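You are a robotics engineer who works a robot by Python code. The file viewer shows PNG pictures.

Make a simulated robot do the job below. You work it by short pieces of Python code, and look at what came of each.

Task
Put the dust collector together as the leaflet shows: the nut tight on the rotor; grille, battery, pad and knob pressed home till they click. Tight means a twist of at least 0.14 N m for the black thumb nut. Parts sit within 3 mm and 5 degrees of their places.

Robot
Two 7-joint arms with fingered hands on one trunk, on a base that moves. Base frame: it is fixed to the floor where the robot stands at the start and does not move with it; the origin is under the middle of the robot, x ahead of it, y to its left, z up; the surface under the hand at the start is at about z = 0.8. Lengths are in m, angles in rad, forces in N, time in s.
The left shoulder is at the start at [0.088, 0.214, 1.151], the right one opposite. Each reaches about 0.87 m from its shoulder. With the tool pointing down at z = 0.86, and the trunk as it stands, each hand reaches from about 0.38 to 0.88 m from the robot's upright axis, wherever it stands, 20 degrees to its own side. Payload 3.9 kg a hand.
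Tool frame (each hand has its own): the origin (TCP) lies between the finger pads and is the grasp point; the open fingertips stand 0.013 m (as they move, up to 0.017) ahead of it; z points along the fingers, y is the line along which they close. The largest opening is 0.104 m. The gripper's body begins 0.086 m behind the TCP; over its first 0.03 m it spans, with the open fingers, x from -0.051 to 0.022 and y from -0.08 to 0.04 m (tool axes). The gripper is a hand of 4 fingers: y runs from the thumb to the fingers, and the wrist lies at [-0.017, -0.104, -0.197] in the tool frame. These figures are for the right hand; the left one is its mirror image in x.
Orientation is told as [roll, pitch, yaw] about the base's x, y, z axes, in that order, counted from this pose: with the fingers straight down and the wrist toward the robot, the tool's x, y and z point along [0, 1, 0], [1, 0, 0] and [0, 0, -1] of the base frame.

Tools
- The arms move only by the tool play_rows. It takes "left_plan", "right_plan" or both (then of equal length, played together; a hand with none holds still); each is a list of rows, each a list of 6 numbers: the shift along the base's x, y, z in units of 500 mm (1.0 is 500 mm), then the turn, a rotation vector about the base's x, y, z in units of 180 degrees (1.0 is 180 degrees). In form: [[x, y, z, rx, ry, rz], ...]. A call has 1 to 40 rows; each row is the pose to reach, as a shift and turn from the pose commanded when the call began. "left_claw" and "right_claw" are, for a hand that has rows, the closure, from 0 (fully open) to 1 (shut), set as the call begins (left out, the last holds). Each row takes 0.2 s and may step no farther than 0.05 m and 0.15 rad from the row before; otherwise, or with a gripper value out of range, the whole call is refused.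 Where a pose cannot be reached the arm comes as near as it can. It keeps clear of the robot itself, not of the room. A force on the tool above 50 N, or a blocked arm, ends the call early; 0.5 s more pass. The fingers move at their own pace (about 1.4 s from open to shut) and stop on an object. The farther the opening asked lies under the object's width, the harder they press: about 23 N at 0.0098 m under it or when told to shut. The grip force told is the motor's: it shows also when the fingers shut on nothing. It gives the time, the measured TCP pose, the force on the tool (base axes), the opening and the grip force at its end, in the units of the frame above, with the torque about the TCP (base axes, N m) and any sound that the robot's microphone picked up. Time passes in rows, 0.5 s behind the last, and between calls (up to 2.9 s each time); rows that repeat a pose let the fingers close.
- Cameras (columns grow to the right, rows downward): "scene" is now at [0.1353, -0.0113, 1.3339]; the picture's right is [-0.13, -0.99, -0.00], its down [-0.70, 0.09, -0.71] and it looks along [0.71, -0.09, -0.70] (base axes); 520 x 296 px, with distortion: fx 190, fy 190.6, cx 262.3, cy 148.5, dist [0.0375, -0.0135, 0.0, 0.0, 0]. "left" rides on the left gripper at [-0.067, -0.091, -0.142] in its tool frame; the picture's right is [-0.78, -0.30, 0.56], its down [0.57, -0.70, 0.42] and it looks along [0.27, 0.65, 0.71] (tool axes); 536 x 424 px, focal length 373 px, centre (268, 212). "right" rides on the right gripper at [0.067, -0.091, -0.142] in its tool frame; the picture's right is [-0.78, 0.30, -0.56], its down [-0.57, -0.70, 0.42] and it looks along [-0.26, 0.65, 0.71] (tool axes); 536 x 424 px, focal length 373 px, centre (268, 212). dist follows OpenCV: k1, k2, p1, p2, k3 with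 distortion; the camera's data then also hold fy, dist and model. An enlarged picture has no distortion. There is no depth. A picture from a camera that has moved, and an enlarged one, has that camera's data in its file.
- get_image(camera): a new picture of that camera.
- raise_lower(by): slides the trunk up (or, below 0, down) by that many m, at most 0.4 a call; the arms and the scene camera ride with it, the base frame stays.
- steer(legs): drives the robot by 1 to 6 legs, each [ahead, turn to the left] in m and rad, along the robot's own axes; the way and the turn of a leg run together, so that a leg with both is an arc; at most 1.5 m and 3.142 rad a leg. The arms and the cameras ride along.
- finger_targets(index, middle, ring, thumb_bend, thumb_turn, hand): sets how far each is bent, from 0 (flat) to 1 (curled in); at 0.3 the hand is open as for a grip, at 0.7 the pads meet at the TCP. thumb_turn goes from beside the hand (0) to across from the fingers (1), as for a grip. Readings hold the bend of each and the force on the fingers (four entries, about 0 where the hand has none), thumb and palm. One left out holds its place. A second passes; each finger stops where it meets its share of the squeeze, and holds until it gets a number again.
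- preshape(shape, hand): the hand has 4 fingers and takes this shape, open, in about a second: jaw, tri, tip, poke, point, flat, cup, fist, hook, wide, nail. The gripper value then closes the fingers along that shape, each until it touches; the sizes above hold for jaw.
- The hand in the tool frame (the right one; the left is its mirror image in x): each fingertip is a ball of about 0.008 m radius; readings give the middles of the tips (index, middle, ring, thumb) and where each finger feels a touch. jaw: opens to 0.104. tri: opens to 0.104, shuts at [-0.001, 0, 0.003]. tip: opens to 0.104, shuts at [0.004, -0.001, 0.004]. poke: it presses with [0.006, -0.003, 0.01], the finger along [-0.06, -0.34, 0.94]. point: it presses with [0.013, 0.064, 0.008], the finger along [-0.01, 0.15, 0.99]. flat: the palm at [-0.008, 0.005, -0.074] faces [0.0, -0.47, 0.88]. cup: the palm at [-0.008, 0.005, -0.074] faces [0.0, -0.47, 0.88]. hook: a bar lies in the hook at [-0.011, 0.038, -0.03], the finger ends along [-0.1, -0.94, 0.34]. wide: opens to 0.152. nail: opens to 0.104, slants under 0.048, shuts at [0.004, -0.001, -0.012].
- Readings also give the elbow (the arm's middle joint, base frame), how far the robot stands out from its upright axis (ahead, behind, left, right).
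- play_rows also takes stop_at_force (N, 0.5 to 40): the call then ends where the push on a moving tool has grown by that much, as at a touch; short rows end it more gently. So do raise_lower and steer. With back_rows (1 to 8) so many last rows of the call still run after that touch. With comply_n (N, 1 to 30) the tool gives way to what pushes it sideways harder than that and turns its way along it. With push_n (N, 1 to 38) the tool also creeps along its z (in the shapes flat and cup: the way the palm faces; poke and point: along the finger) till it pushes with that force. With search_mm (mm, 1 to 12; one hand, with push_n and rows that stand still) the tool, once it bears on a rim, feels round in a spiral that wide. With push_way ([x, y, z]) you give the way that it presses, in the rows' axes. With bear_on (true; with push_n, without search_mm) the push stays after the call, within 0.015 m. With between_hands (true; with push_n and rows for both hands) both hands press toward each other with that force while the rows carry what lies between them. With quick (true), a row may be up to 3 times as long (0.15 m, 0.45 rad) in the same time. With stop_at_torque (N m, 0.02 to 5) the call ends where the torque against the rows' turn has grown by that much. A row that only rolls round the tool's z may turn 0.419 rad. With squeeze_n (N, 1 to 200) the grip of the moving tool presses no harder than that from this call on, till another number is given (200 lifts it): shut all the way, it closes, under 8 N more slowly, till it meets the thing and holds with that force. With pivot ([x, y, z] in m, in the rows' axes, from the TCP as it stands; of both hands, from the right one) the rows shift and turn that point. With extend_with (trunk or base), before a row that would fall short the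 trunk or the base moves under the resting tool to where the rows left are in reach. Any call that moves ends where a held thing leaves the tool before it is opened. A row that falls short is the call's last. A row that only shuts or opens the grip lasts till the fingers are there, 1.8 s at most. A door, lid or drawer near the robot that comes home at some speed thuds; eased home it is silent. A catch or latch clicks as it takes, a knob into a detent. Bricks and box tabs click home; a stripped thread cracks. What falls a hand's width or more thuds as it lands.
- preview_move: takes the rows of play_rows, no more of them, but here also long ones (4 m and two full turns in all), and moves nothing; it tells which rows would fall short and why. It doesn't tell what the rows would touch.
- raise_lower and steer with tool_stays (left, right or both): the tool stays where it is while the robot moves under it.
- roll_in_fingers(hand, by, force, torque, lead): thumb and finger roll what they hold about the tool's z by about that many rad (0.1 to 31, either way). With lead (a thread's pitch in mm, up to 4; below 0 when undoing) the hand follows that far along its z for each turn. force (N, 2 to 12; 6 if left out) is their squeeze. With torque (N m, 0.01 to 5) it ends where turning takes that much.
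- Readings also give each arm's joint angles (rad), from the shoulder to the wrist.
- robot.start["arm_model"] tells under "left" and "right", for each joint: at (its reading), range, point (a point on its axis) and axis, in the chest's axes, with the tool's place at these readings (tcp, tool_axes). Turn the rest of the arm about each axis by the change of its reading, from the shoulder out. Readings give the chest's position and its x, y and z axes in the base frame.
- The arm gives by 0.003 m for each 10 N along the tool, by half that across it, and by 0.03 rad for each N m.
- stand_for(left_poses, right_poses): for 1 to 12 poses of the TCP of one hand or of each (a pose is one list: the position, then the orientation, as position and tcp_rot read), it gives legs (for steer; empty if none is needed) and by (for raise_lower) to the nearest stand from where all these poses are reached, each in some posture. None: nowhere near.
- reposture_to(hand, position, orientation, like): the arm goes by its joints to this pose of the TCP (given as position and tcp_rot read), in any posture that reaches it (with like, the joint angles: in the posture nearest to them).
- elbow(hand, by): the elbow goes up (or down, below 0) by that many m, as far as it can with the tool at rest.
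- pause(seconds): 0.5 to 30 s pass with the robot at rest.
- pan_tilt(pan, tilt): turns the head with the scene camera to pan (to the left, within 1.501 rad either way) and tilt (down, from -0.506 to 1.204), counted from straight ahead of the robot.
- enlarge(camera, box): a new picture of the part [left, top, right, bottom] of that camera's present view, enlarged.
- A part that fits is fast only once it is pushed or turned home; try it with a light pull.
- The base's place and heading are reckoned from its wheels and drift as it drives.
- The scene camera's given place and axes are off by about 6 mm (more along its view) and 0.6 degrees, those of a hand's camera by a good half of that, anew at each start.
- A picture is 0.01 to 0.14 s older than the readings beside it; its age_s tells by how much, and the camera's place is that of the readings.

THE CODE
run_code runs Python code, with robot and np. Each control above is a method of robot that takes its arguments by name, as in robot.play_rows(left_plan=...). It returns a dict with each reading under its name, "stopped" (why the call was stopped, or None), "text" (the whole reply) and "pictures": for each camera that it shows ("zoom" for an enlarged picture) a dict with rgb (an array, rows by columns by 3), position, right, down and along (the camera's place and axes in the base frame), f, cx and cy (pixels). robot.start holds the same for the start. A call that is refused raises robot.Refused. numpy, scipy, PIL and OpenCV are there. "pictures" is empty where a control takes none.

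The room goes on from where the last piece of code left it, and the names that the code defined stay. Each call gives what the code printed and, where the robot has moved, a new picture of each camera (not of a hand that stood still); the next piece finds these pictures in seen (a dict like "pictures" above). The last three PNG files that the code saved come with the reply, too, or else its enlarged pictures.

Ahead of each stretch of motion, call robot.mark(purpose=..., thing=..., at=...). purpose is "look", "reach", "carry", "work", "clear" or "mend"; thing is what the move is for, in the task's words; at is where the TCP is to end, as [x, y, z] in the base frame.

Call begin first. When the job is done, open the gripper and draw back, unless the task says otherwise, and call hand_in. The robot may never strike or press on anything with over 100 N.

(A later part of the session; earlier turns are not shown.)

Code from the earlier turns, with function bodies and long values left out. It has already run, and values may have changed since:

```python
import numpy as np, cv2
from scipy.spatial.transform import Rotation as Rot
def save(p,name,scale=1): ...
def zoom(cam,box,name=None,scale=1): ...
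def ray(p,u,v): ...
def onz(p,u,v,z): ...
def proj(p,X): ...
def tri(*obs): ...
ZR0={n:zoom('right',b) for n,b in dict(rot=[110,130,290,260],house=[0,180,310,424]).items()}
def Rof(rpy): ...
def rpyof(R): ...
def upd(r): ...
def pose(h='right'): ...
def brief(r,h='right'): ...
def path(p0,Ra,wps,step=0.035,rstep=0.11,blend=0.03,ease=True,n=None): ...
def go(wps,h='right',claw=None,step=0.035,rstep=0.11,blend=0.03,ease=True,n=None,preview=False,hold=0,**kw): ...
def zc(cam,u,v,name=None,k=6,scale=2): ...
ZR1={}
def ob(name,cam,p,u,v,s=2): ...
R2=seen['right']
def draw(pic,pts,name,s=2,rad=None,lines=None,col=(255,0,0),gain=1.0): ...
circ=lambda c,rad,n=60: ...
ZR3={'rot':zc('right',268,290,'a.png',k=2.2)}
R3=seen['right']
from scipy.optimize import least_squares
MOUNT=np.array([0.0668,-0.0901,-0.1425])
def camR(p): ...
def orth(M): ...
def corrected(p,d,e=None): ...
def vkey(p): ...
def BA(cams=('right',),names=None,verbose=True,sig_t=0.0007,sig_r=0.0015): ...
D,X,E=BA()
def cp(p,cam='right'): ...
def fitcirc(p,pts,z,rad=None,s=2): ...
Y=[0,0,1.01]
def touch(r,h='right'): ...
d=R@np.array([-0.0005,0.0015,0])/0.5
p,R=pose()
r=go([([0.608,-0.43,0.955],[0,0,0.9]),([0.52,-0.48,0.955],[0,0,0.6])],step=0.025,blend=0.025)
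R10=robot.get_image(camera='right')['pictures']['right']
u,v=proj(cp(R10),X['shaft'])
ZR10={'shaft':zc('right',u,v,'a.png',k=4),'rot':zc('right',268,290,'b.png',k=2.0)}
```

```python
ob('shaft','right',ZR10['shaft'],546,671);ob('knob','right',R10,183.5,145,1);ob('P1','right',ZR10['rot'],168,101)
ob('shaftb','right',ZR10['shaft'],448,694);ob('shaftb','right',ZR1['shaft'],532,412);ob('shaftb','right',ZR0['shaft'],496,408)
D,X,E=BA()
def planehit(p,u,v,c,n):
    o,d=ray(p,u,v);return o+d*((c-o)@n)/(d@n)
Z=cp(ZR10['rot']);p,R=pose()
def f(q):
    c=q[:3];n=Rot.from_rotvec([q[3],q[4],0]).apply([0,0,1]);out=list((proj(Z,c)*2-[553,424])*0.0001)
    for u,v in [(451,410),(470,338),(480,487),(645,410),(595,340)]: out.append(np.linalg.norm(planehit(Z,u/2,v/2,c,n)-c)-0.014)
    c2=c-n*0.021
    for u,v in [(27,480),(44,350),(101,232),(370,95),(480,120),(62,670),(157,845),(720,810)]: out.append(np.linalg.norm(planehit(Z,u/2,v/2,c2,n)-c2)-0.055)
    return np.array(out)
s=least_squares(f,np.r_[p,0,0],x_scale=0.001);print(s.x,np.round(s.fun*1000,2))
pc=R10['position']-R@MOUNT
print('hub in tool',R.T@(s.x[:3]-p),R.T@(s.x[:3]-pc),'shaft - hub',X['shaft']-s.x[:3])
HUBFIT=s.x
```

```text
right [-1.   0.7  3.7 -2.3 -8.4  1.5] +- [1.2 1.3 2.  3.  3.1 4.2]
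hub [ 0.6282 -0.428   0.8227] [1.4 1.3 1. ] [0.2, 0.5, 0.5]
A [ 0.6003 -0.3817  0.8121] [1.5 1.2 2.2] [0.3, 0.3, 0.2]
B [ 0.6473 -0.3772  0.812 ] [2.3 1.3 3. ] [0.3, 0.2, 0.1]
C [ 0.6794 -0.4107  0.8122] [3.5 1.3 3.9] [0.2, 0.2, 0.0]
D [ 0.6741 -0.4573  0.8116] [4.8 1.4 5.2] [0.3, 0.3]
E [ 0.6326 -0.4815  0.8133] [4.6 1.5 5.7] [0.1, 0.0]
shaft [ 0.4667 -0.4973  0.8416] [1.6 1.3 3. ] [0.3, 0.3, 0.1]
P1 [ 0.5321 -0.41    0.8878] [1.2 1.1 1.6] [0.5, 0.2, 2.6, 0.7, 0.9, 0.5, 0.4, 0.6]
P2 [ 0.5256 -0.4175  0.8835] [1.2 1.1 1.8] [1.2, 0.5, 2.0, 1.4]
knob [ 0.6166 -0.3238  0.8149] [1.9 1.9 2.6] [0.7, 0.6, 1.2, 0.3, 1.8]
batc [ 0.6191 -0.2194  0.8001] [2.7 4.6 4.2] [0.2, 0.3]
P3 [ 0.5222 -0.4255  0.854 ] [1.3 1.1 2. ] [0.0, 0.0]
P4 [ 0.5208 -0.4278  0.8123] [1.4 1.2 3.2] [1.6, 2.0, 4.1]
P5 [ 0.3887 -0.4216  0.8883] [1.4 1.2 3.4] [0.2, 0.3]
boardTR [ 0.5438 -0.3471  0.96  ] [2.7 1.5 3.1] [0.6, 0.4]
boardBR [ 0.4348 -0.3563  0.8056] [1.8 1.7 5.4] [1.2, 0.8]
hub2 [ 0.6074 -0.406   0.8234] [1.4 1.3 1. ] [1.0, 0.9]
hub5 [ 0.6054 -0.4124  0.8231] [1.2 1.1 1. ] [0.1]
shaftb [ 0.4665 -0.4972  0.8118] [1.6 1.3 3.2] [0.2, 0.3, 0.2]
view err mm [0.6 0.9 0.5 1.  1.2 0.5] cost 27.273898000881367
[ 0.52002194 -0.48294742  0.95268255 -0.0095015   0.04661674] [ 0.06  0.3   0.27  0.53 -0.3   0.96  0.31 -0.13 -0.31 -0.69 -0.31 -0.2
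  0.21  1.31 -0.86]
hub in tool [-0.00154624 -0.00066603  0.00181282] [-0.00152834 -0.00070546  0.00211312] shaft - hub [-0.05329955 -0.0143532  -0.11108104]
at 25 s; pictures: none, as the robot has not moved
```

```python
Za=cp(ZR3['rot2']);Z=cp(ZR10['rot'])
zt,zb=0.813,0.8025
M=[((681,367),0.8232,(553,424)),((411,42),zt,(271,88)),((377,90),zb,(230,131)),((539,152),zt,(395,194)),((500,190),zb,(352,232)),((379,287),zt,(253,350)),((357,336),zb,(220,392)),((543,354),zt,(411,411)),((411,545),zt,(300,617)),((332,733),zt,(226,830)),((306,752),zb,(197,841))]
P=np.array([onz(Za,a[0]/2,a[1]/2,z) for a,z,b in M]);P-=P[0];print(np.round(P*1000,1))
U=np.array([b for a,z,b in M])
def f(q): return (proj(Z,Rot.from_rotvec([q[3],q[4],0]).apply(Rot.from_rotvec([0,0,q[5]]).apply(P))+q[:3])*2-U).ravel()
s=least_squares(f,np.r_[p,0,0,-0.4],x_scale=0.001);print(s.x,np.round(s.fun,1));print(R.T@(s.x[:3]-p))
```

```text
[[  0.    0.    0. ]
 [-27.4  46.6 -10.2]
 [-28.4  45.3 -20.7]
 [-11.1  33.2 -10.2]
 [-12.2  32.7 -20.7]
 [-32.7  11.9 -10.2]
 [-32.   10.  -20.7]
 [-12.9   4.8 -10.2]
 [-30.3 -18.6 -10.2]
 [-39.1 -37.6 -10.2]
 [-38.7 -37.7 -20.7]]
[ 0.52027121 -0.48258525  0.95258087 -0.02859051  0.0098719  -0.42828931] [ 0.1 -0.4 -1.2 -0.4  0.6  1.4  0.9  1.8 -0.4 -1.4 -0.8 -2.6  3.3  0.3
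 -0.1 -1.7 -4.   4.2  4.5 -1.  -2.8 -0.2]
[-0.00138879 -0.00025565  0.00191497]
at 25 s; pictures: none, as the robot has not moved
```

```python
Rt=Rot.from_rotvec([0.022,-0.020,0]).as_matrix()@R
hub_t=np.array([-0.0015,-0.0005,0.002])
sh=X['shaft'].copy()
tcp=lambda z:np.r_[sh[:2]-(Rt@hub_t)[:2],z]
r=go([(tcp(0.945),Rt),(tcp(0.876),Rt)],step=0.022,blend=0.02);touch(r)
r=go([(tcp(0.834),Rt)],step=0.004,ease=False,stop_at_force=3);touch(r)
ZR11={'rot':zc('right',268,290,'a.png',k=2.0)}
```

```text
t 27.2 stopped: None
  position [0.466, -0.4949, 0.8769]; tcp_rot [0.016, -0.025, 0.599]; ft_force [0.3, -0.6, -0.6]; moment [-0.03, 0.03, 0.0]; finger_gap 0.0196; gripper_force 8.5; finger forces [5.0, 3.6, 0.0, 0.0, 7.9, 0.1]; joint angles [-0.195, 1.066, 0.449, 1.847, 1.525, -1.351, -0.586]; elbow [0.0571, -0.4821, 0.9907]
  | right joints allow a turn about the tool's z of: [3.142, -2.618]
  | chest position: [-0.0004, 0.0007, 1.1219]
['right_fingertips: [[0.0075, 0.0156, 0.0037], [-0.0108, 0.0163, 0.0037], [-0.0306, -0.0056, -0.0658], [-0.0003, -0.0194, 0.0032]]', 'right_touch: [[0.0062, 0.0109, 0.0039], [-0.01, 0.0129, 0.0062], -, [-0.0005, -0.0138, 0.003]]']
t 30.1 stopped: stopped in row 11 (right hand): the force on the tool changed by as much as was asked; the commanded pose now lies on the row's line, as far along as the tool got
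  position [0.466, -0.494, 0.8397]; tcp_rot [0.008, -0.029, 0.599]; ft_force [0.6, -0.6, 0.2]; moment [0.02, -0.02, -0.01]; finger_gap 0.0192; gripper_force 10.4; finger forces [5.4, 4.3, 0.1, 0.0, 9.0, 0.0]; joint angles [-0.208, 1.021, 0.394, 1.824, 1.48, -1.292, -0.639]; elbow [0.0488, -0.4776, 0.9785]
  | right joints allow a turn about the tool's z of: [3.142, -2.618]
  | chest position: [-0.0007, 0.0008, 1.1219]
  | stopped in row 11 (right hand): the force on the tool changed by as much as was asked; the commanded pose now lies on the row's line, as far along as the tool got
['right_fingertips: [[0.0075, 0.0156, 0.0037], [-0.0108, 0.0163, 0.0037], [-0.0306, -0.0056, -0.0658], [-0.0003, -0.0194, 0.0032]]', 'right_touch: [[0.0055, 0.0106, 0.0042], [-0.0093, 0.0129, 0.0062], -, [-0.0001, -0.0142, 0.0033]]']
at 30 s; pictures: scene, right, a.png
```

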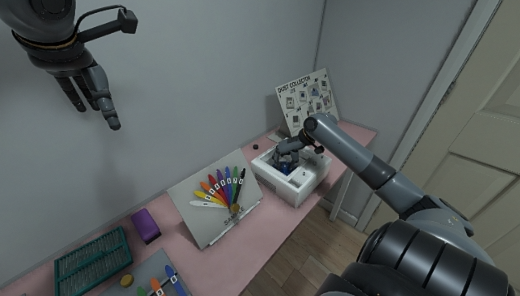

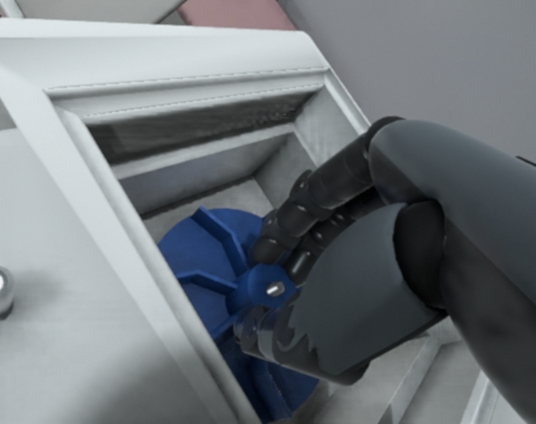

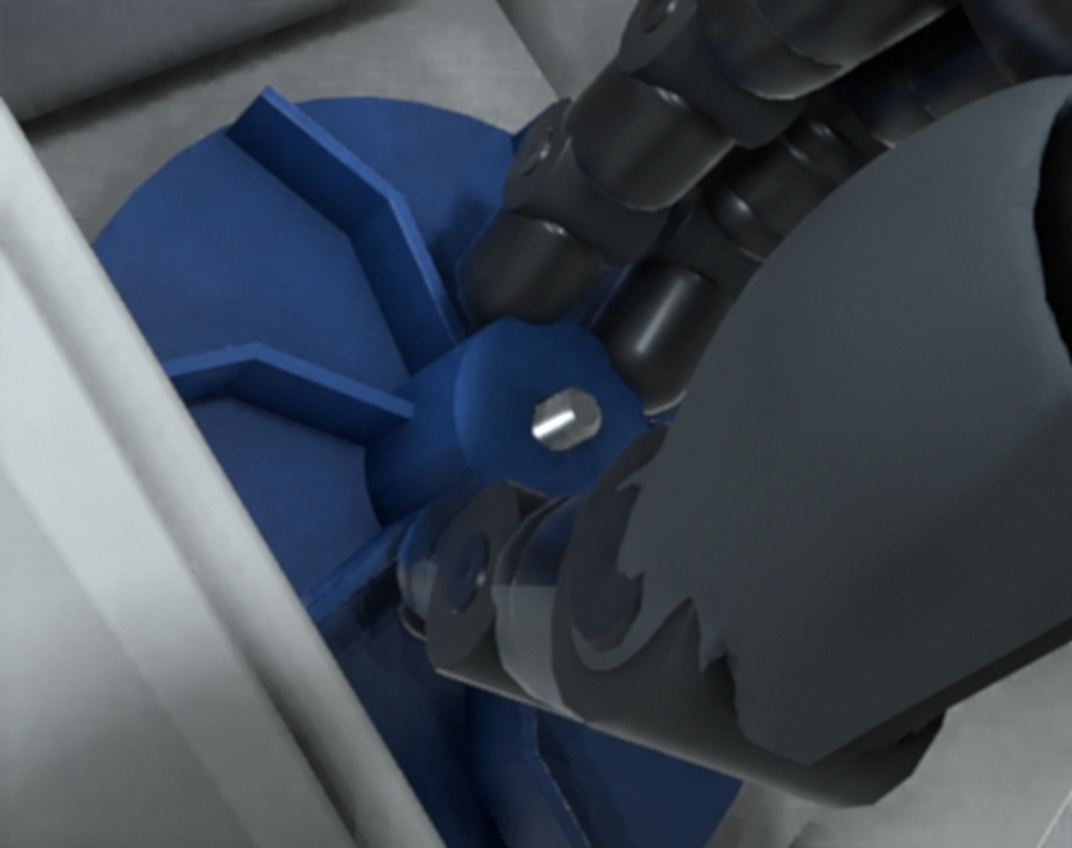

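```python
robot.mark(purpose="work",thing="rotor",at=[0.466,-0.495,0.837])
r=upd(robot.play_rows(right_plan=[[0]*6]*4,push_n=5));brief(r);touch(r)
p,R=pose();RS=robot.get_image(camera='right')['pictures']['right'];ZR12={'rot':zc('right',268,290,'a.png',k=4.0)}
print('hub by grip',p+R@hub_t, RS['position']-R@MOUNT+R@hub_t)
rSeat=r
```

```text
t 31.1 stopped: None
  position [0.4659, -0.4948, 0.8395]; tcp_rot [0.004, -0.029, 0.599]; ft_force [-0.4, 0.1, 4.4]; moment [-0.02, -0.01, 0.07]; finger_gap 0.0193; gripper_force 11.7; finger forces [6.7, 5.1, 0.0, 0.0, 12.4, 0.0]; joint angles [-0.206, 1.019, 0.391, 1.822, 1.478, -1.29, -0.641]; elbow [0.0503, -0.4772, 0.9794]
  | right joints allow a turn about the tool's z of: [2.269, -2.618]
  | chest position: [-0.0011, -0.0004, 1.1225]
['right_mean force: [-0.27, -0.33, 2.99]', 'right_fingertips: [[0.0075, 0.0156, 0.0037], [-0.0108, 0.0163, 0.0037], [-0.0306, -0.0056, -0.0658], [-0.0003, -0.0194, 0.0032]]', 'right_touch: [[0.0056, 0.0108, 0.0046], [-0.0108, 0.0134, 0.0074], -, [-0.0002, -0.0144, 0.0028]]']
hub by grip [ 0.46637647 -0.49628123  0.83748036] [ 0.46591897 -0.4968676   0.83658686]
at 31 s; pictures: scene, a.png
```

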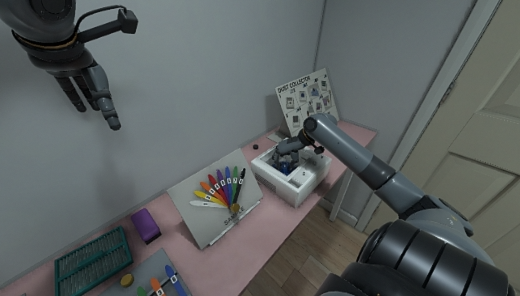

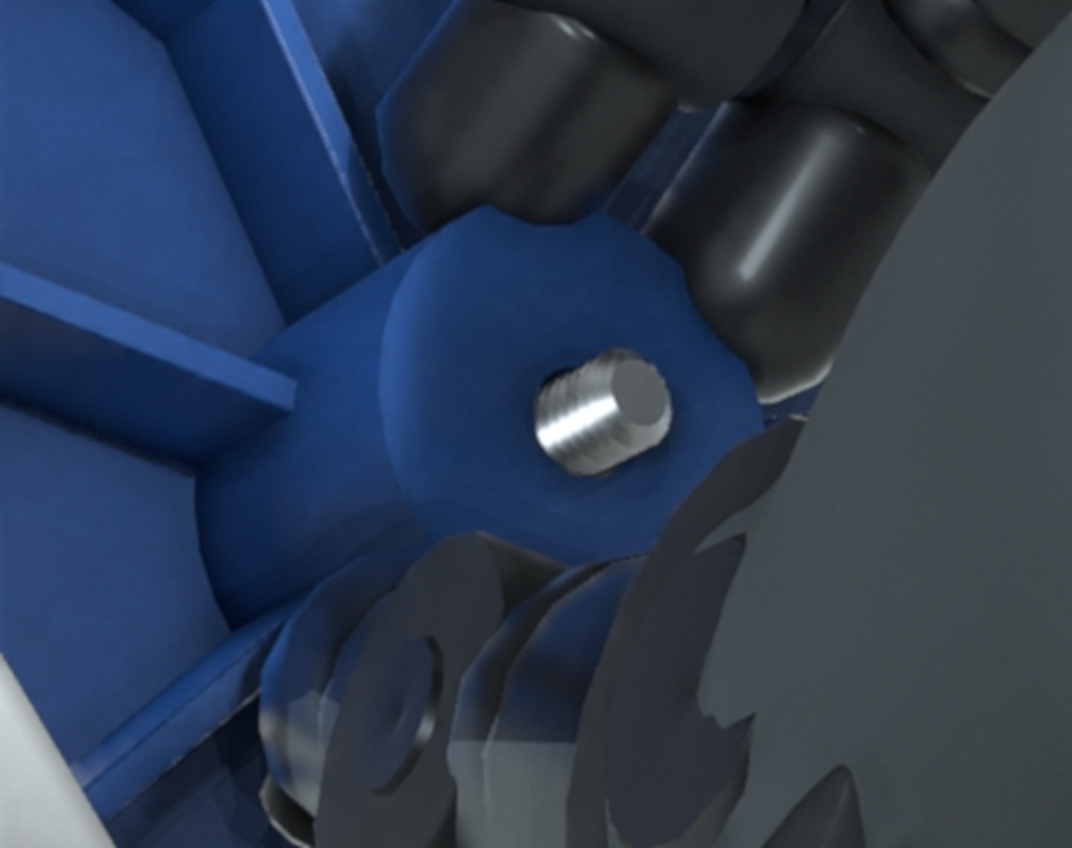

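```python
SHAFT=np.array([0.4663,-0.4968,0.843])
Z=cp(ZR0['nut'])
print(fitcirc(Z,[(485,385),(530,338),(600,368),(635,440),(590,497),(520,478)],0.8125))
print('bottom',fitcirc(Z,[(427,440),(450,505),(525,547),(570,535)],0.800))
for P_,pts in [(cp(ZR0['nut']),[(290/2,0),(1072/2,518/2)]),(cp(R2),[(105,0),(258,213),(372,370)]),(cp(R3),[(257,0),(305,155),(385,420)]),(cp(R10),[(192,60),(278,195),(400,390)])]:
    print([np.round(onz(P_,u,v,0.8)[:2],4).tolist() for u,v in pts])
save(R3,'a.png',2)
```

```text
(array([ 0.67104584, -0.52371353,  0.8125    ]), np.float64(0.011575680348524027), array([-0.32,  0.17, -0.05,  0.1 , -0.3 ,  0.4 ]))
bottom (array([ 0.67064291, -0.52375685,  0.8       ]), np.float64(0.012489691263388296), array([-0.07,  0.14, -0.16,  0.09]))
[[0.714, -0.4681], [0.7236, -0.6037]]
[[0.6932, -0.1784], [0.7097, -0.3864], [0.7226, -0.535]]
[[0.6866, -0.1482], [0.6999, -0.3171], [0.7124, -0.4987]]
[[0.6958, -0.2075], [0.7118, -0.3998], [0.7297, -0.6491]]
at 31 s; pictures: a.png
```

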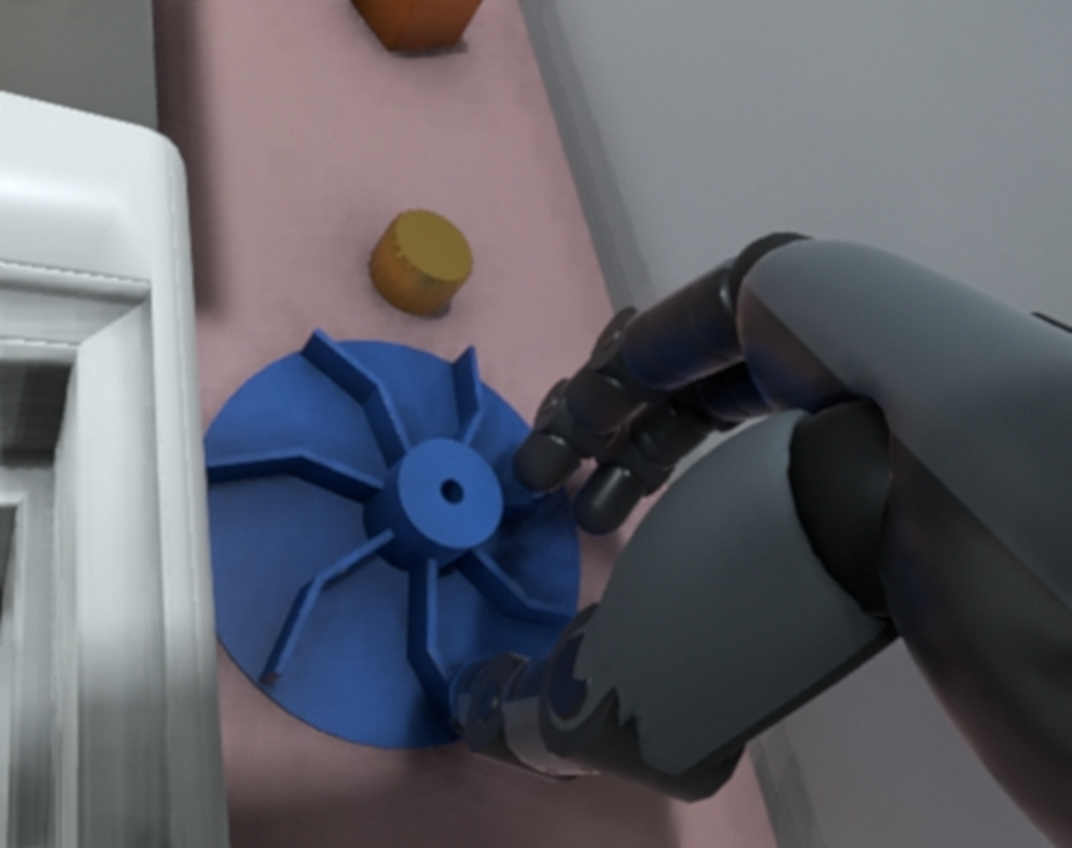

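```python
robot.mark(purpose="clear",thing="rotor",at=[0.48,-0.5,0.94])
p,R=pose()
rows=[[0]*6,[0,0,0.001/.5,0,0,0]]+path(p,R,[(p+[0,0,0.07],Rof([0,0,0.55])),([0.50,-0.50,0.955],Rof([0,0,0.35]))],step=0.025,blend=0.015)
rows[2][2]=max(rows[2][2],0.004)
r=upd(robot.play_rows(right_plan=rows,right_claw=0.62));brief(r)
R13=robot.get_image(camera='right')['pictures']['right'];save(R13,'a.png',2)
robot.mark(purpose="reach",thing="thumb nut",at=[0.671,-0.524,0.813])
r=upd(robot.preshape(shape="tip",hand="right"));print(r['right_fingertips'],r['right_bend'])
r=go([([0.59,-0.52,0.95],[0,0,0.07]),([0.625,-0.528,0.885],[0,0,0.07])],claw=0.65);touch(r);print(r['stands out'])
```

```text
t 35.2 stopped: None
  position [0.4993, -0.4988, 0.9511]; tcp_rot [0.0, -0.002, 0.353]; ft_force [0.5, -0.2, -0.4]; moment [0.0, -0.01, 0.01]; finger_gap 0.0393; gripper_force 0.1; finger forces [0.0, 0.1, 0.1, 0.1, 0.0, 0.1]; joint angles [-0.08, 1.187, 0.433, 1.864, 1.428, -1.365, -0.232]; elbow [0.0827, -0.4972, 1.0238]
  | right joints allow a turn about the tool's z of: [2.967, -2.793]
  | chest position: [-0.0006, -0.0008, 1.1225]
[[0.012, 0.0583, 0.0027], [-0.0104, -0.0034, -0.0404], [-0.0299, -0.0069, -0.0543], [-0.0005, -0.06, 0.0008]] [0.32, 0.9, 0.95, 0.36, 0.98]
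t 38.2 stopped: None
  position [0.626, -0.5291, 0.8839]; tcp_rot [0.001, -0.005, 0.069]; ft_force [0.3, 0.0, -0.2]; moment [-0.01, -0.03, -0.02]; finger_gap 0.0369; gripper_force 0.1; finger forces [0.1, 0.0, 0.0, 0.0, 0.1, 0.1]; joint angles [0.401, 1.114, -0.101, 1.414, 1.147, -1.145, -0.052]; elbow [0.1856, -0.4733, 1.0187]
  | right joints allow a turn about the tool's z of: [2.269, -0.873]
  | chest position: [-0.0008, -0.0008, 1.1225]
['right_fingertips: [[0.0099, 0.024, 0.0041], [-0.011, -0.0029, -0.0459], [-0.0299, -0.0069, -0.0543], [0.0008, -0.0256, 0.0018]]']
[0.676, 0.235, 0.318, 0.589]
at 38 s; pictures: scene, right, a.png
```

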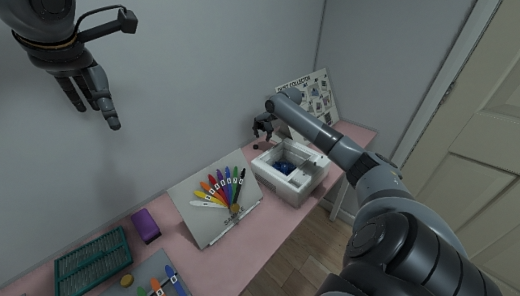

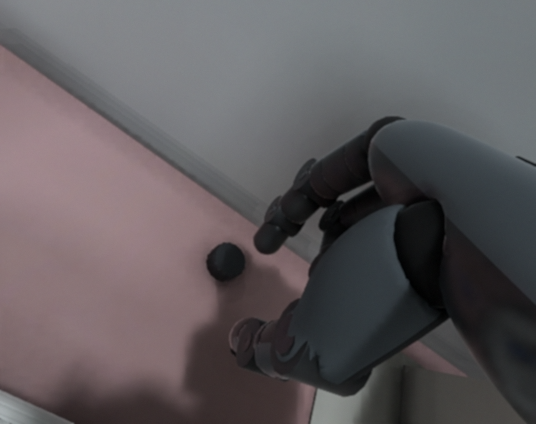

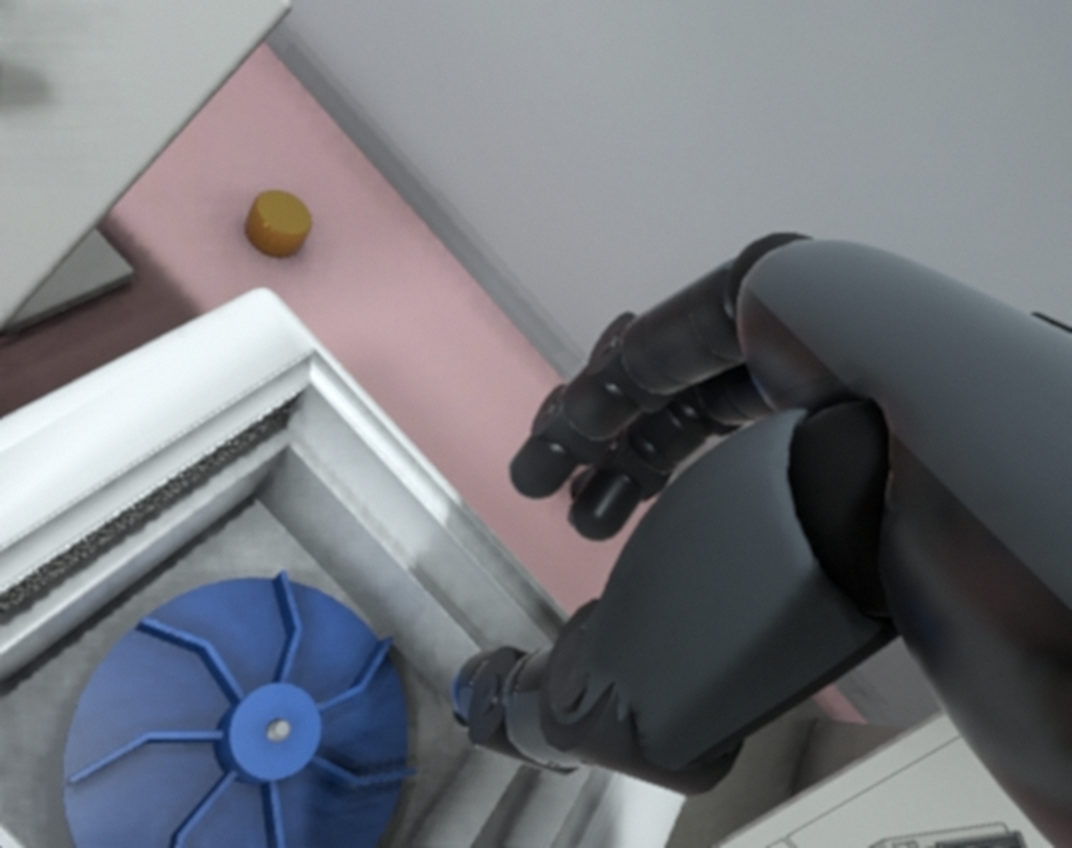

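```python
R14=seen['right']
ZR14={'nut':zc('right',226,262,k=6)}
draw(ZR14['nut'],[],'a.png',gain=2.2)
Z=cp(ZR14['nut']);c=np.array([0.671,-0.5237,0.8125])
draw(Z,[c],'a.png',lines=[circ(c,0.012),circ(c-[0,0,0.0125],0.012)],gain=2.2)
print([np.round(onz(cp(R14),u,v,0.8)[:2],4).tolist() for u,v in [(0,44),(130,138),(255,224),(308,262)]])
draw(R14,[],'b.png',gain=1.6)
```

```text
[[0.7047, -0.3202], [0.7106, -0.4175], [0.7211, -0.5297], [0.725, -0.5859]]
at 38 s; pictures: a.png, b.png
```

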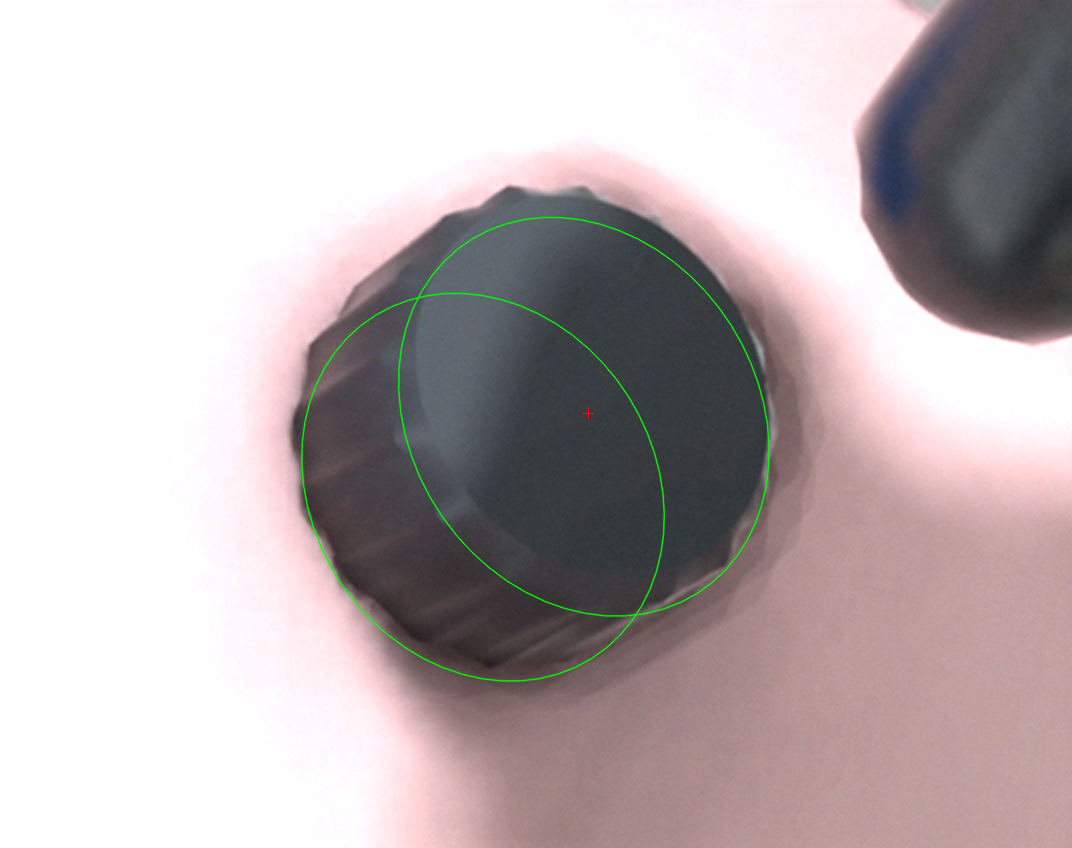

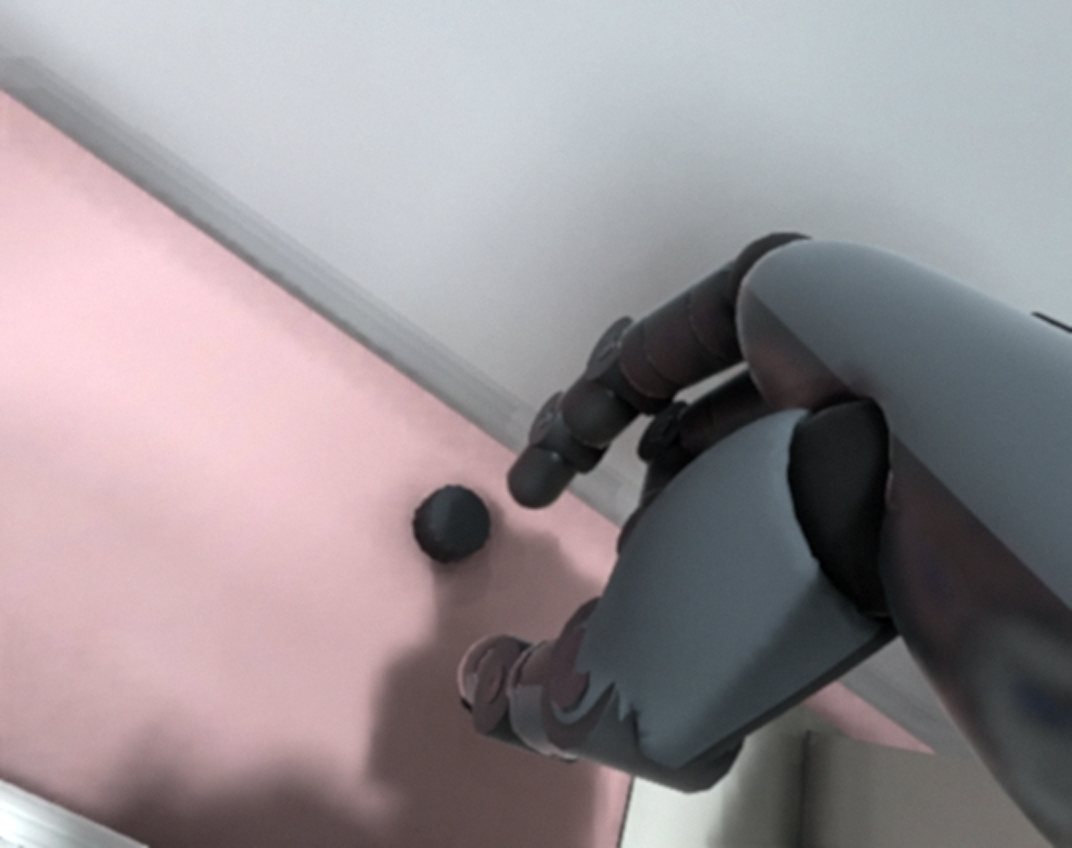

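```python
Y=[0,0,0.07]
r=go([([0.662,-0.5278,0.842],Y)],step=0.025)
r=go([([0.669,-0.5278,0.832],Y),([0.669,-0.5278,0.8135],Y)],step=0.005,blend=0.003,ease=False,stop_at_force=3);touch(r);print(r['stands out'])
ZR15={'nut':zc('right',268,285,k=3.5)}
p,R=pose()
draw(cp(ZR15['nut']),[p+R@t for t in np.array(r['right_fingertips'])[[0,3]]],'a.png',gain=2.2,rad=0.008)
```

```text
t 39.6 stopped: None
  position [0.6633, -0.5268, 0.8427]; tcp_rot [0.002, 0.005, 0.073]; ft_force [-0.1, -0.9, 0.4]; moment [-0.03, 0.0, 0.0]; finger_gap 0.0373; gripper_force 0.1; finger forces [0.1, 0.0, 0.0, 0.0, 0.1, 0.0]; joint angles [0.559, 1.004, -0.22, 1.183, 1.101, -1.079, -0.138]; elbow [0.2265, -0.4465, 1.0121]
  | right joints allow a turn about the tool's z of: [1.92, -0.524]
  | chest position: [0.0004, -0.0006, 1.1219]
t 41.5 stopped: None
  position [0.667, -0.5279, 0.8141]; tcp_rot [0.0, 0.003, 0.072]; ft_force [0.1, -0.8, 0.3]; moment [-0.02, 0.0, 0.01]; finger_gap 0.0373; gripper_force 0.1; finger forces [0.0, 0.0, 0.0, 0.0, 0.0, 0.0]; joint angles [0.567, 0.96, -0.243, 1.115, 1.089, -1.025, -0.175]; elbow [0.2302, -0.4386, 1.0029]
  | right joints allow a turn about the tool's z of: [1.92, -0.524]
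  | chest position: [0.0001, -0.0006, 1.1219]
['right_fingertips: [[0.0086, 0.0249, 0.0042], [-0.011, -0.0029, -0.0459], [-0.0299, -0.0069, -0.0543], [0.0004, -0.0257, 0.0025]]']
[0.718, 0.235, 0.318, 0.591]
at 41 s; pictures: scene, right, a.png
```

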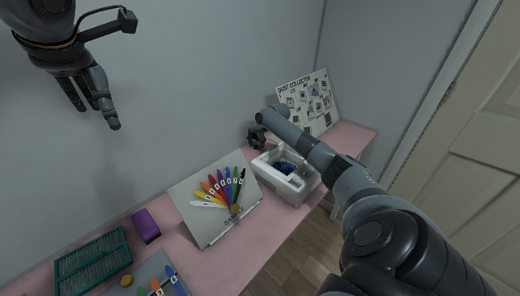

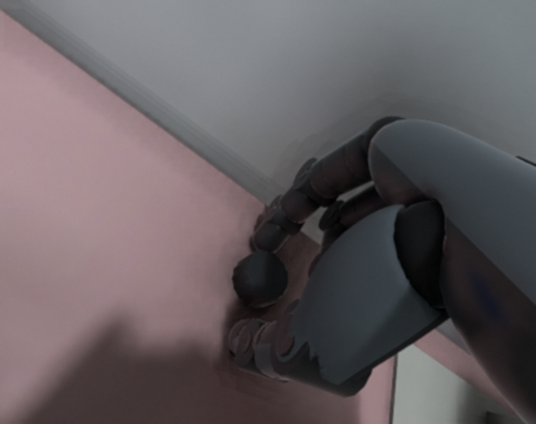

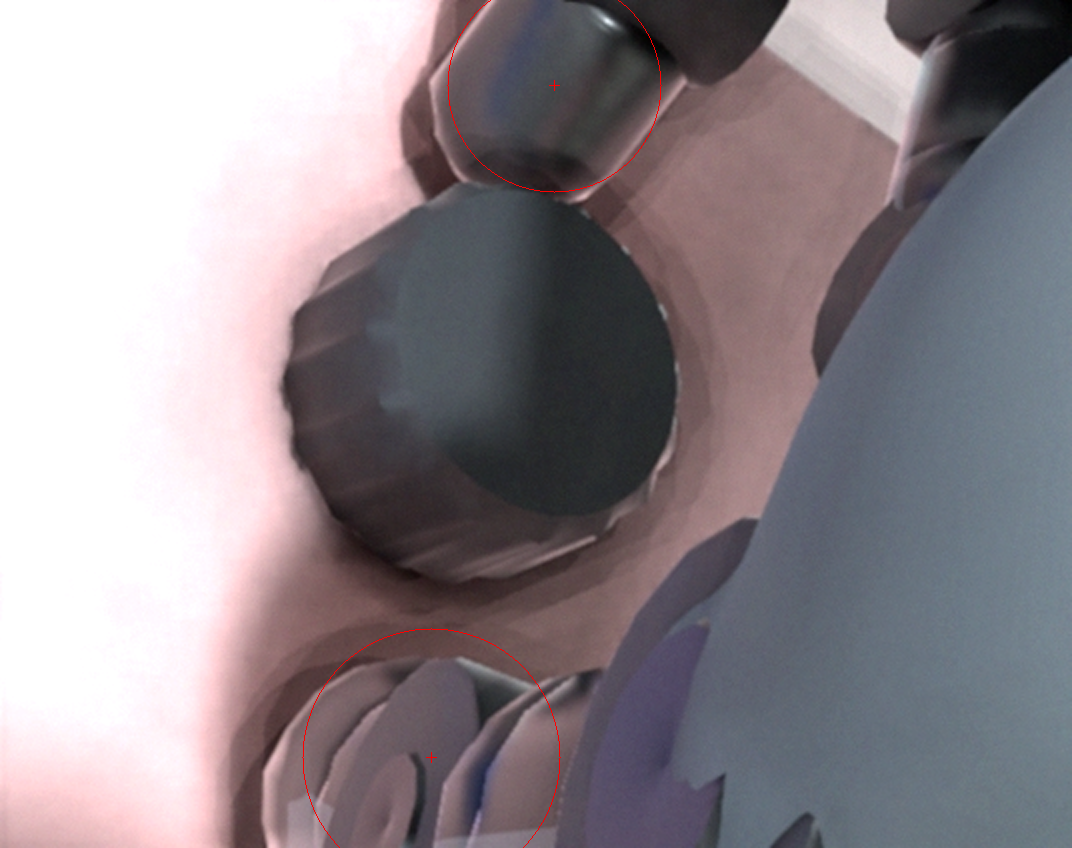

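```python
MOUNT=np.array([0.067,-0.0906,-0.1423])
MR=orth(np.array([[-0.776,0.297,-0.5567],[-0.573,-0.701,0.4245],[-0.264,0.648,0.714]]).T)
def tc(p):
    q=dict(p);q.update(position=MOUNT,right=MR[:,0],down=MR[:,1],along=MR[:,2]);return corrected(q,D['right'])
def campose(p):
    R=orth(camR(p))@MR.T;return p['position']-R@MOUNT,R
print(campose(ZR15['nut'])[0])
c,rad,e=fitcirc(tc(ZR15['nut']),[(398,330),(440,215),(520,188),(620,245),(675,380),(640,495),(570,515),(470,478)],0.001);print(c,rad,e)
print(fitcirc(tc(ZR15['nut']),[(283,385),(295,455),(335,520),(400,568),(455,583),(293,320)],0.0141))
```

```text
[ 0.66536443 -0.52775208  0.8141378 ]
[0.00335704 0.00437877 0.001     ] 0.01152253266250293 [-0.1  -0.02  0.21 -0.06 -0.27  0.37 -0.13  0.01]
(array([0.00359232, 0.00414583, 0.0141    ]), np.float64(0.012642943794076628), array([-0.06,  0.09, -0.  , -0.09,  0.05,  0.  ]))
at 41 s; pictures: none, as the robot has not moved
```

```python
r=upd(robot.play_rows(right_plan=[[0.001/.5,-0.0016/.5,-0.0005/.5,0,0,0]]*2+[[0.001/.5,-0.0016/.5,-0.0005/.5,0,0,0]]*3,right_claw=1.0,squeeze_n=7));brief(r);touch(r)
ZR16={'nut':zc('right',268,285,k=3.5)}
draw(ZR16['nut'],[],'a.png',gain=2.2)
```

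```text
t 43.0 stopped: None
  position [0.6684, -0.5294, 0.8129]; tcp_rot [0.0, 0.003, 0.072]; ft_force [0.1, -1.0, -0.1]; moment [0.03, -0.01, 0.0]; finger_gap 0.0241; gripper_force 7.1; finger forces [5.8, 0.1, 0.0, 0.1, 5.3, 0.1]; joint angles [0.578, 0.956, -0.246, 1.096, 1.093, -1.023, -0.185]; elbow [0.233, -0.4379, 1.0001]
  | right joints allow a turn about the tool's z of: [1.745, -0.524]
  | chest position: [0.0001, -0.0004, 1.1219]
['right_mean force: [0.07, -0.11, 0.32]', 'right_fingertips: [[0.0085, 0.0179, 0.0044], [-0.0113, -0.0037, -0.0499], [-0.0302, -0.0074, -0.0582], [-0.0011, -0.0198, 0.0016]]', 'right_touch: [[0.0079, 0.0124, 0.0042], -, -, [-0.0013, -0.0134, 0.0016]]']
at 43 s; pictures: scene, right, a.png
```

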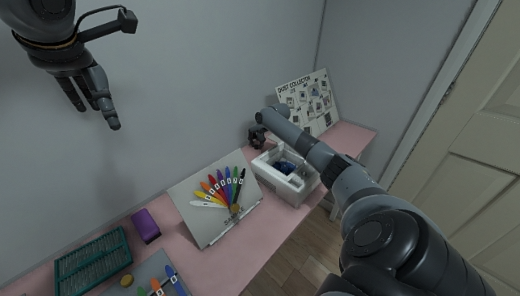

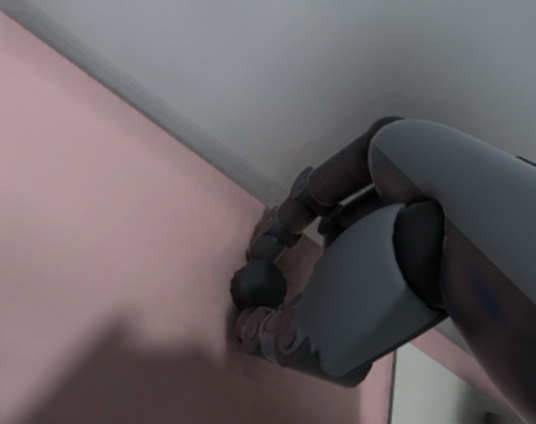

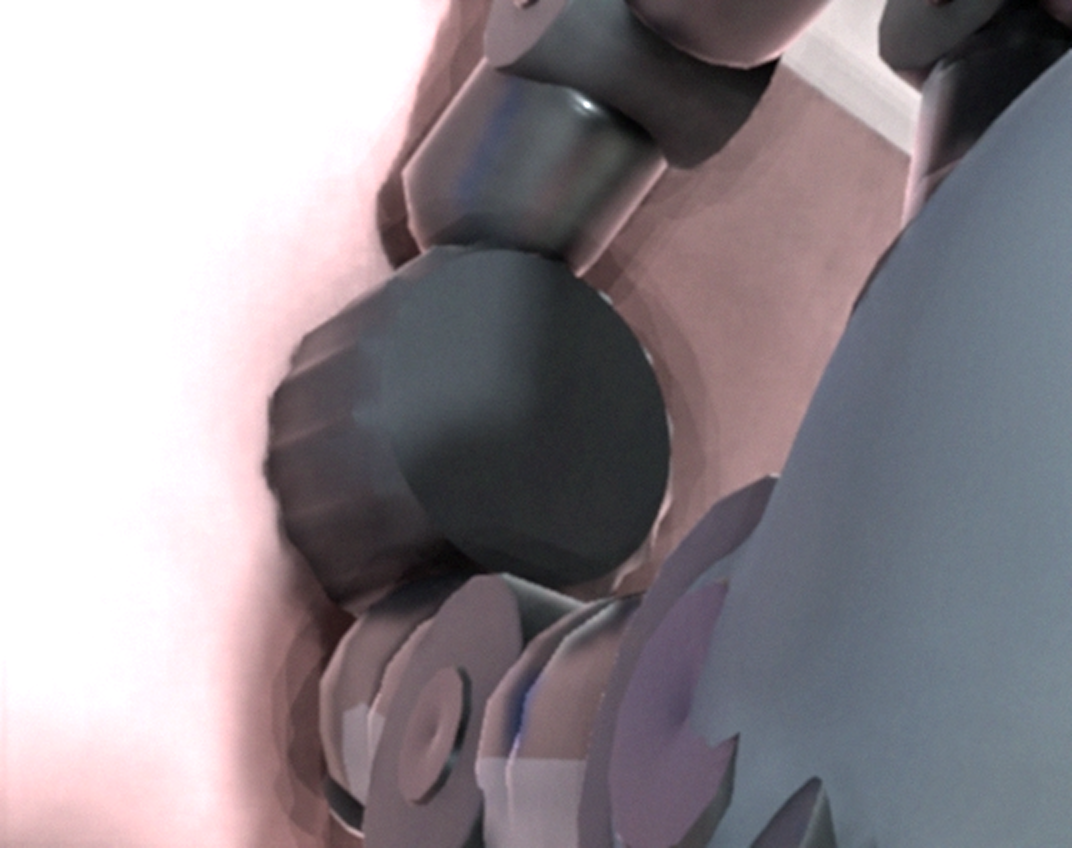

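```python
robot.mark(purpose="carry",thing="thumb nut",at=[0.468,-0.50,0.856])
p,R=pose();Y=[0,0,0.6];Rt=Rof(Y)
nut_t=np.array([0.004,-0.0005,0.0])
tcp=lambda z:np.r_[SHAFT[:2]-(Rt@nut_t)[:2],z]
r=go([(p+[-0.004,0,0.02],R),([0.62,-0.52,0.935],[0,0,0.15]),(tcp(0.94),Y),(tcp(0.89),Y)],step=0.028,blend=0.02);touch(r)
ZR17={'nut':zc('right',255,300,k=3.5)}
draw(ZR17['nut'],[],'a.png',gain=1.6)
```

```text
t 46.2 stopped: None
  position [0.4696, -0.5001, 0.8898]; tcp_rot [0.002, -0.001, 0.594]; ft_force [-0.4, -0.3, -0.7]; moment [-0.02, 0.02, -0.02]; finger_gap 0.022; gripper_force 7.0; finger forces [5.7, 0.0, 0.0, 0.0, 5.5, 0.1]; joint angles [-0.182, 1.115, 0.445, 1.836, 1.536, -1.361, -0.565]; elbow [0.0601, -0.4899, 1.0039]
  | right joints allow a turn about the tool's z of: [3.142, -2.618]
  | chest position: [0.0001, -0.0006, 1.1215]
['right_fingertips: [[0.0085, 0.0179, 0.0044], [-0.0108, -0.002, -0.0571], [-0.0305, -0.0051, -0.0644], [-0.0006, -0.0199, 0.0027]]', 'right_touch: [[0.0071, 0.0121, 0.0034], -, -, [-0.0001, -0.0123, 0.0031]]']
at 46 s; pictures: scene, right, a.png
```

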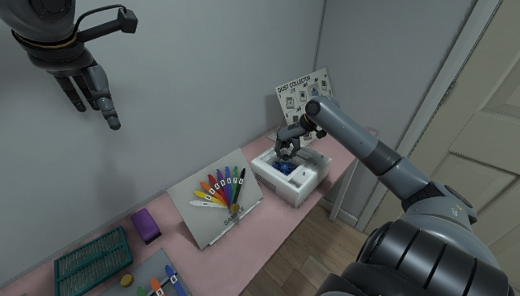

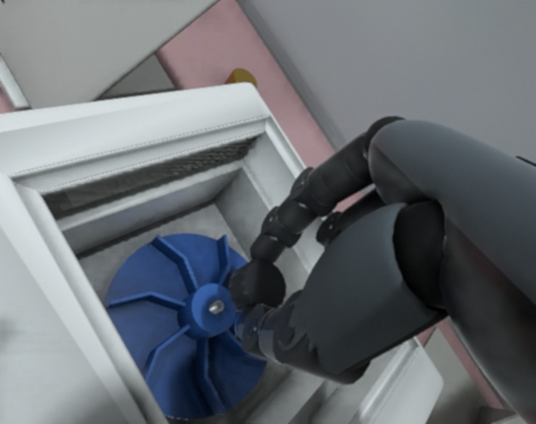

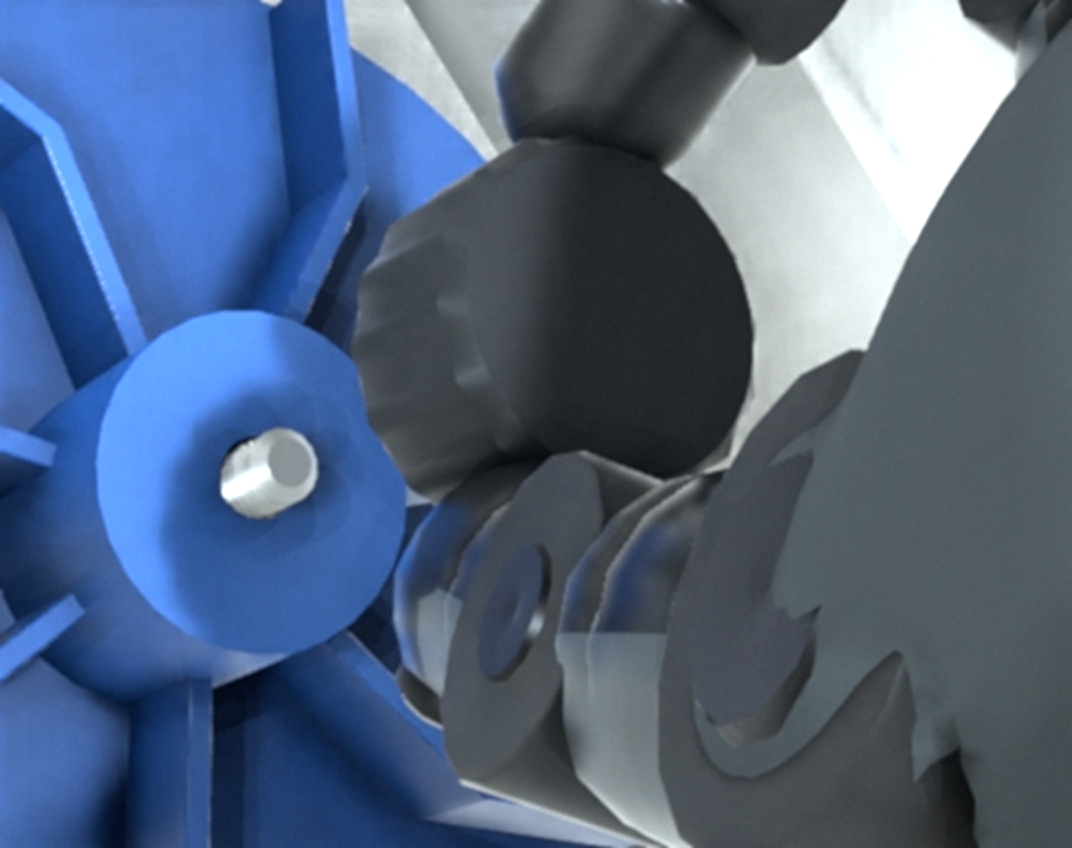

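```python
Z=tc(ZR17['nut']);pc,Rc=campose(ZR17['nut']);p,R=pose();print(pc,p)
for z in [-0.001,0.0,0.001]:
    print('top',fitcirc(Z,[(470,300),(505,175),(590,143),(700,200),(752,335),(725,440),(510,410)],z))
print('top16',fitcirc(tc(ZR16['nut']),[(385,400),(420,285),(505,250),(615,310),(669,445),(640,550),(425,510)],0.0))
print('bot',fitcirc(Z,[(360,285),(355,345),(372,420),(405,480),(432,500)],0.013,0.0126))
print('bot16',fitcirc(tc(ZR16['nut']),[(272,398),(266,465),(285,540),(325,592),(352,614)],0.013,0.0126))
for z in [0.051,0.053,0.055]:
    print('hub',fitcirc(Z,[(97,460),(135,355),(235,311),(330,345),(404,510),(355,620),(265,653),(150,605)],z), onz(Z,291/2,458/2,z-0.006))
```

```text
[ 0.46938255 -0.50036897  0.88965921] [ 0.4696 -0.5001  0.8898]
top (array([ 0.00385065, -0.00173692, -0.001     ]), np.float64(0.01137717703011704), array([-0.18,  0.04,  0.04,  0.1 , -0.22,  0.12,  0.11]))
top (array([ 0.0033968 , -0.00110341,  0.        ]), np.float64(0.0114597373346307), array([-0.18,  0.04,  0.04,  0.1 , -0.22,  0.12,  0.12]))
top (array([ 0.00294295, -0.0004699 ,  0.001     ]), np.float64(0.011542297639145865), array([-0.19,  0.04,  0.04,  0.1 , -0.22,  0.12,  0.12]))
top16 (array([ 0.00283178, -0.00102249,  0.        ]), np.float64(0.011427923016443723), array([-0.05,  0.05,  0.11, -0.09, -0.13,  0.19, -0.07]))
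bot (array([ 0.00352563, -0.00106855,  0.013     ]), 0.0126, array([ 0.06, -0.08, -0.06,  0.22, -0.13]))
bot16 (array([ 0.0033396 , -0.00119055,  0.013     ]), 0.0126, array([-0.12,  0.01,  0.23, -0.03, -0.14]))
hub (array([ 0.00489781, -0.00107681,  0.051     ]), np.float64(0.013760084748381186), array([-0.13,  0.19,  0.02, -0.14, -0.01,  0.17, -0.1 , -0.  ])) [ 0.00481292 -0.0008588   0.045     ]
hub (array([ 0.00424982, -0.00014996,  0.053     ]), np.float64(0.01390507697633005), array([-0.13,  0.19,  0.03, -0.14, -0.01,  0.17, -0.1 , -0.  ])) [0.00414286 0.00010069 0.047     ]
hub (array([0.00360184, 0.0007769 , 0.055     ]), np.float64(0.01405006920251677), array([-0.14,  0.2 ,  0.03, -0.14, -0.01,  0.17, -0.1 , -0.  ])) [0.00347279 0.00106017 0.049     ]
at 46 s; pictures: none, as the robot has not moved
```

```python
t=p+R@np.array([0.0007,0.0011,0]);Rt=R
r=go([(np.r_[t[:2],0.866],Rt),(np.r_[t[:2],0.850],Rt)],step=0.004,blend=0.003,ease=False,stop_at_force=2.5);touch(r)
ZR18={'nut':zc('right',255,300,k=3.5)}
draw(ZR18['nut'],[],'a.png',gain=1.6);print(campose(ZR18['nut'])[0])
```

```text
t 48.9 stopped: stopped in row 10 (right hand): the force on the tool changed by as much as was asked; the commanded pose now lies on the row's line, as far along as the tool got
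  position [0.4695, -0.4992, 0.855]; tcp_rot [0.002, -0.001, 0.594]; ft_force [-1.2, 0.5, 1.4]; moment [-0.01, 0.04, 0.03]; finger_gap 0.022; gripper_force 7.2; finger forces [5.8, 0.1, 0.0, 0.1, 5.5, 0.0]; joint angles [-0.199, 1.086, 0.384, 1.817, 1.506, -1.293, -0.604]; elbow [0.0543, -0.4846, 0.9951]
  | right joints allow a turn about the tool's z of: [3.142, -2.618]
  | chest position: [-0.0004, 0.0009, 1.1218]
  | stopped in row 10 (right hand): the force on the tool changed by as much as was asked; the commanded pose now lies on the row's line, as far along as the tool got
['right_fingertips: [[0.0085, 0.0179, 0.0044], [-0.0108, -0.002, -0.0571], [-0.0305, -0.0051, -0.0644], [-0.0006, -0.0199, 0.0027]]', 'right_touch: [[0.007, 0.0129, 0.0042], -, -, [0.0014, -0.0124, 0.0022]]']
[ 0.46898286 -0.50050616  0.85351338]
at 49 s; pictures: scene, right, a.png
```

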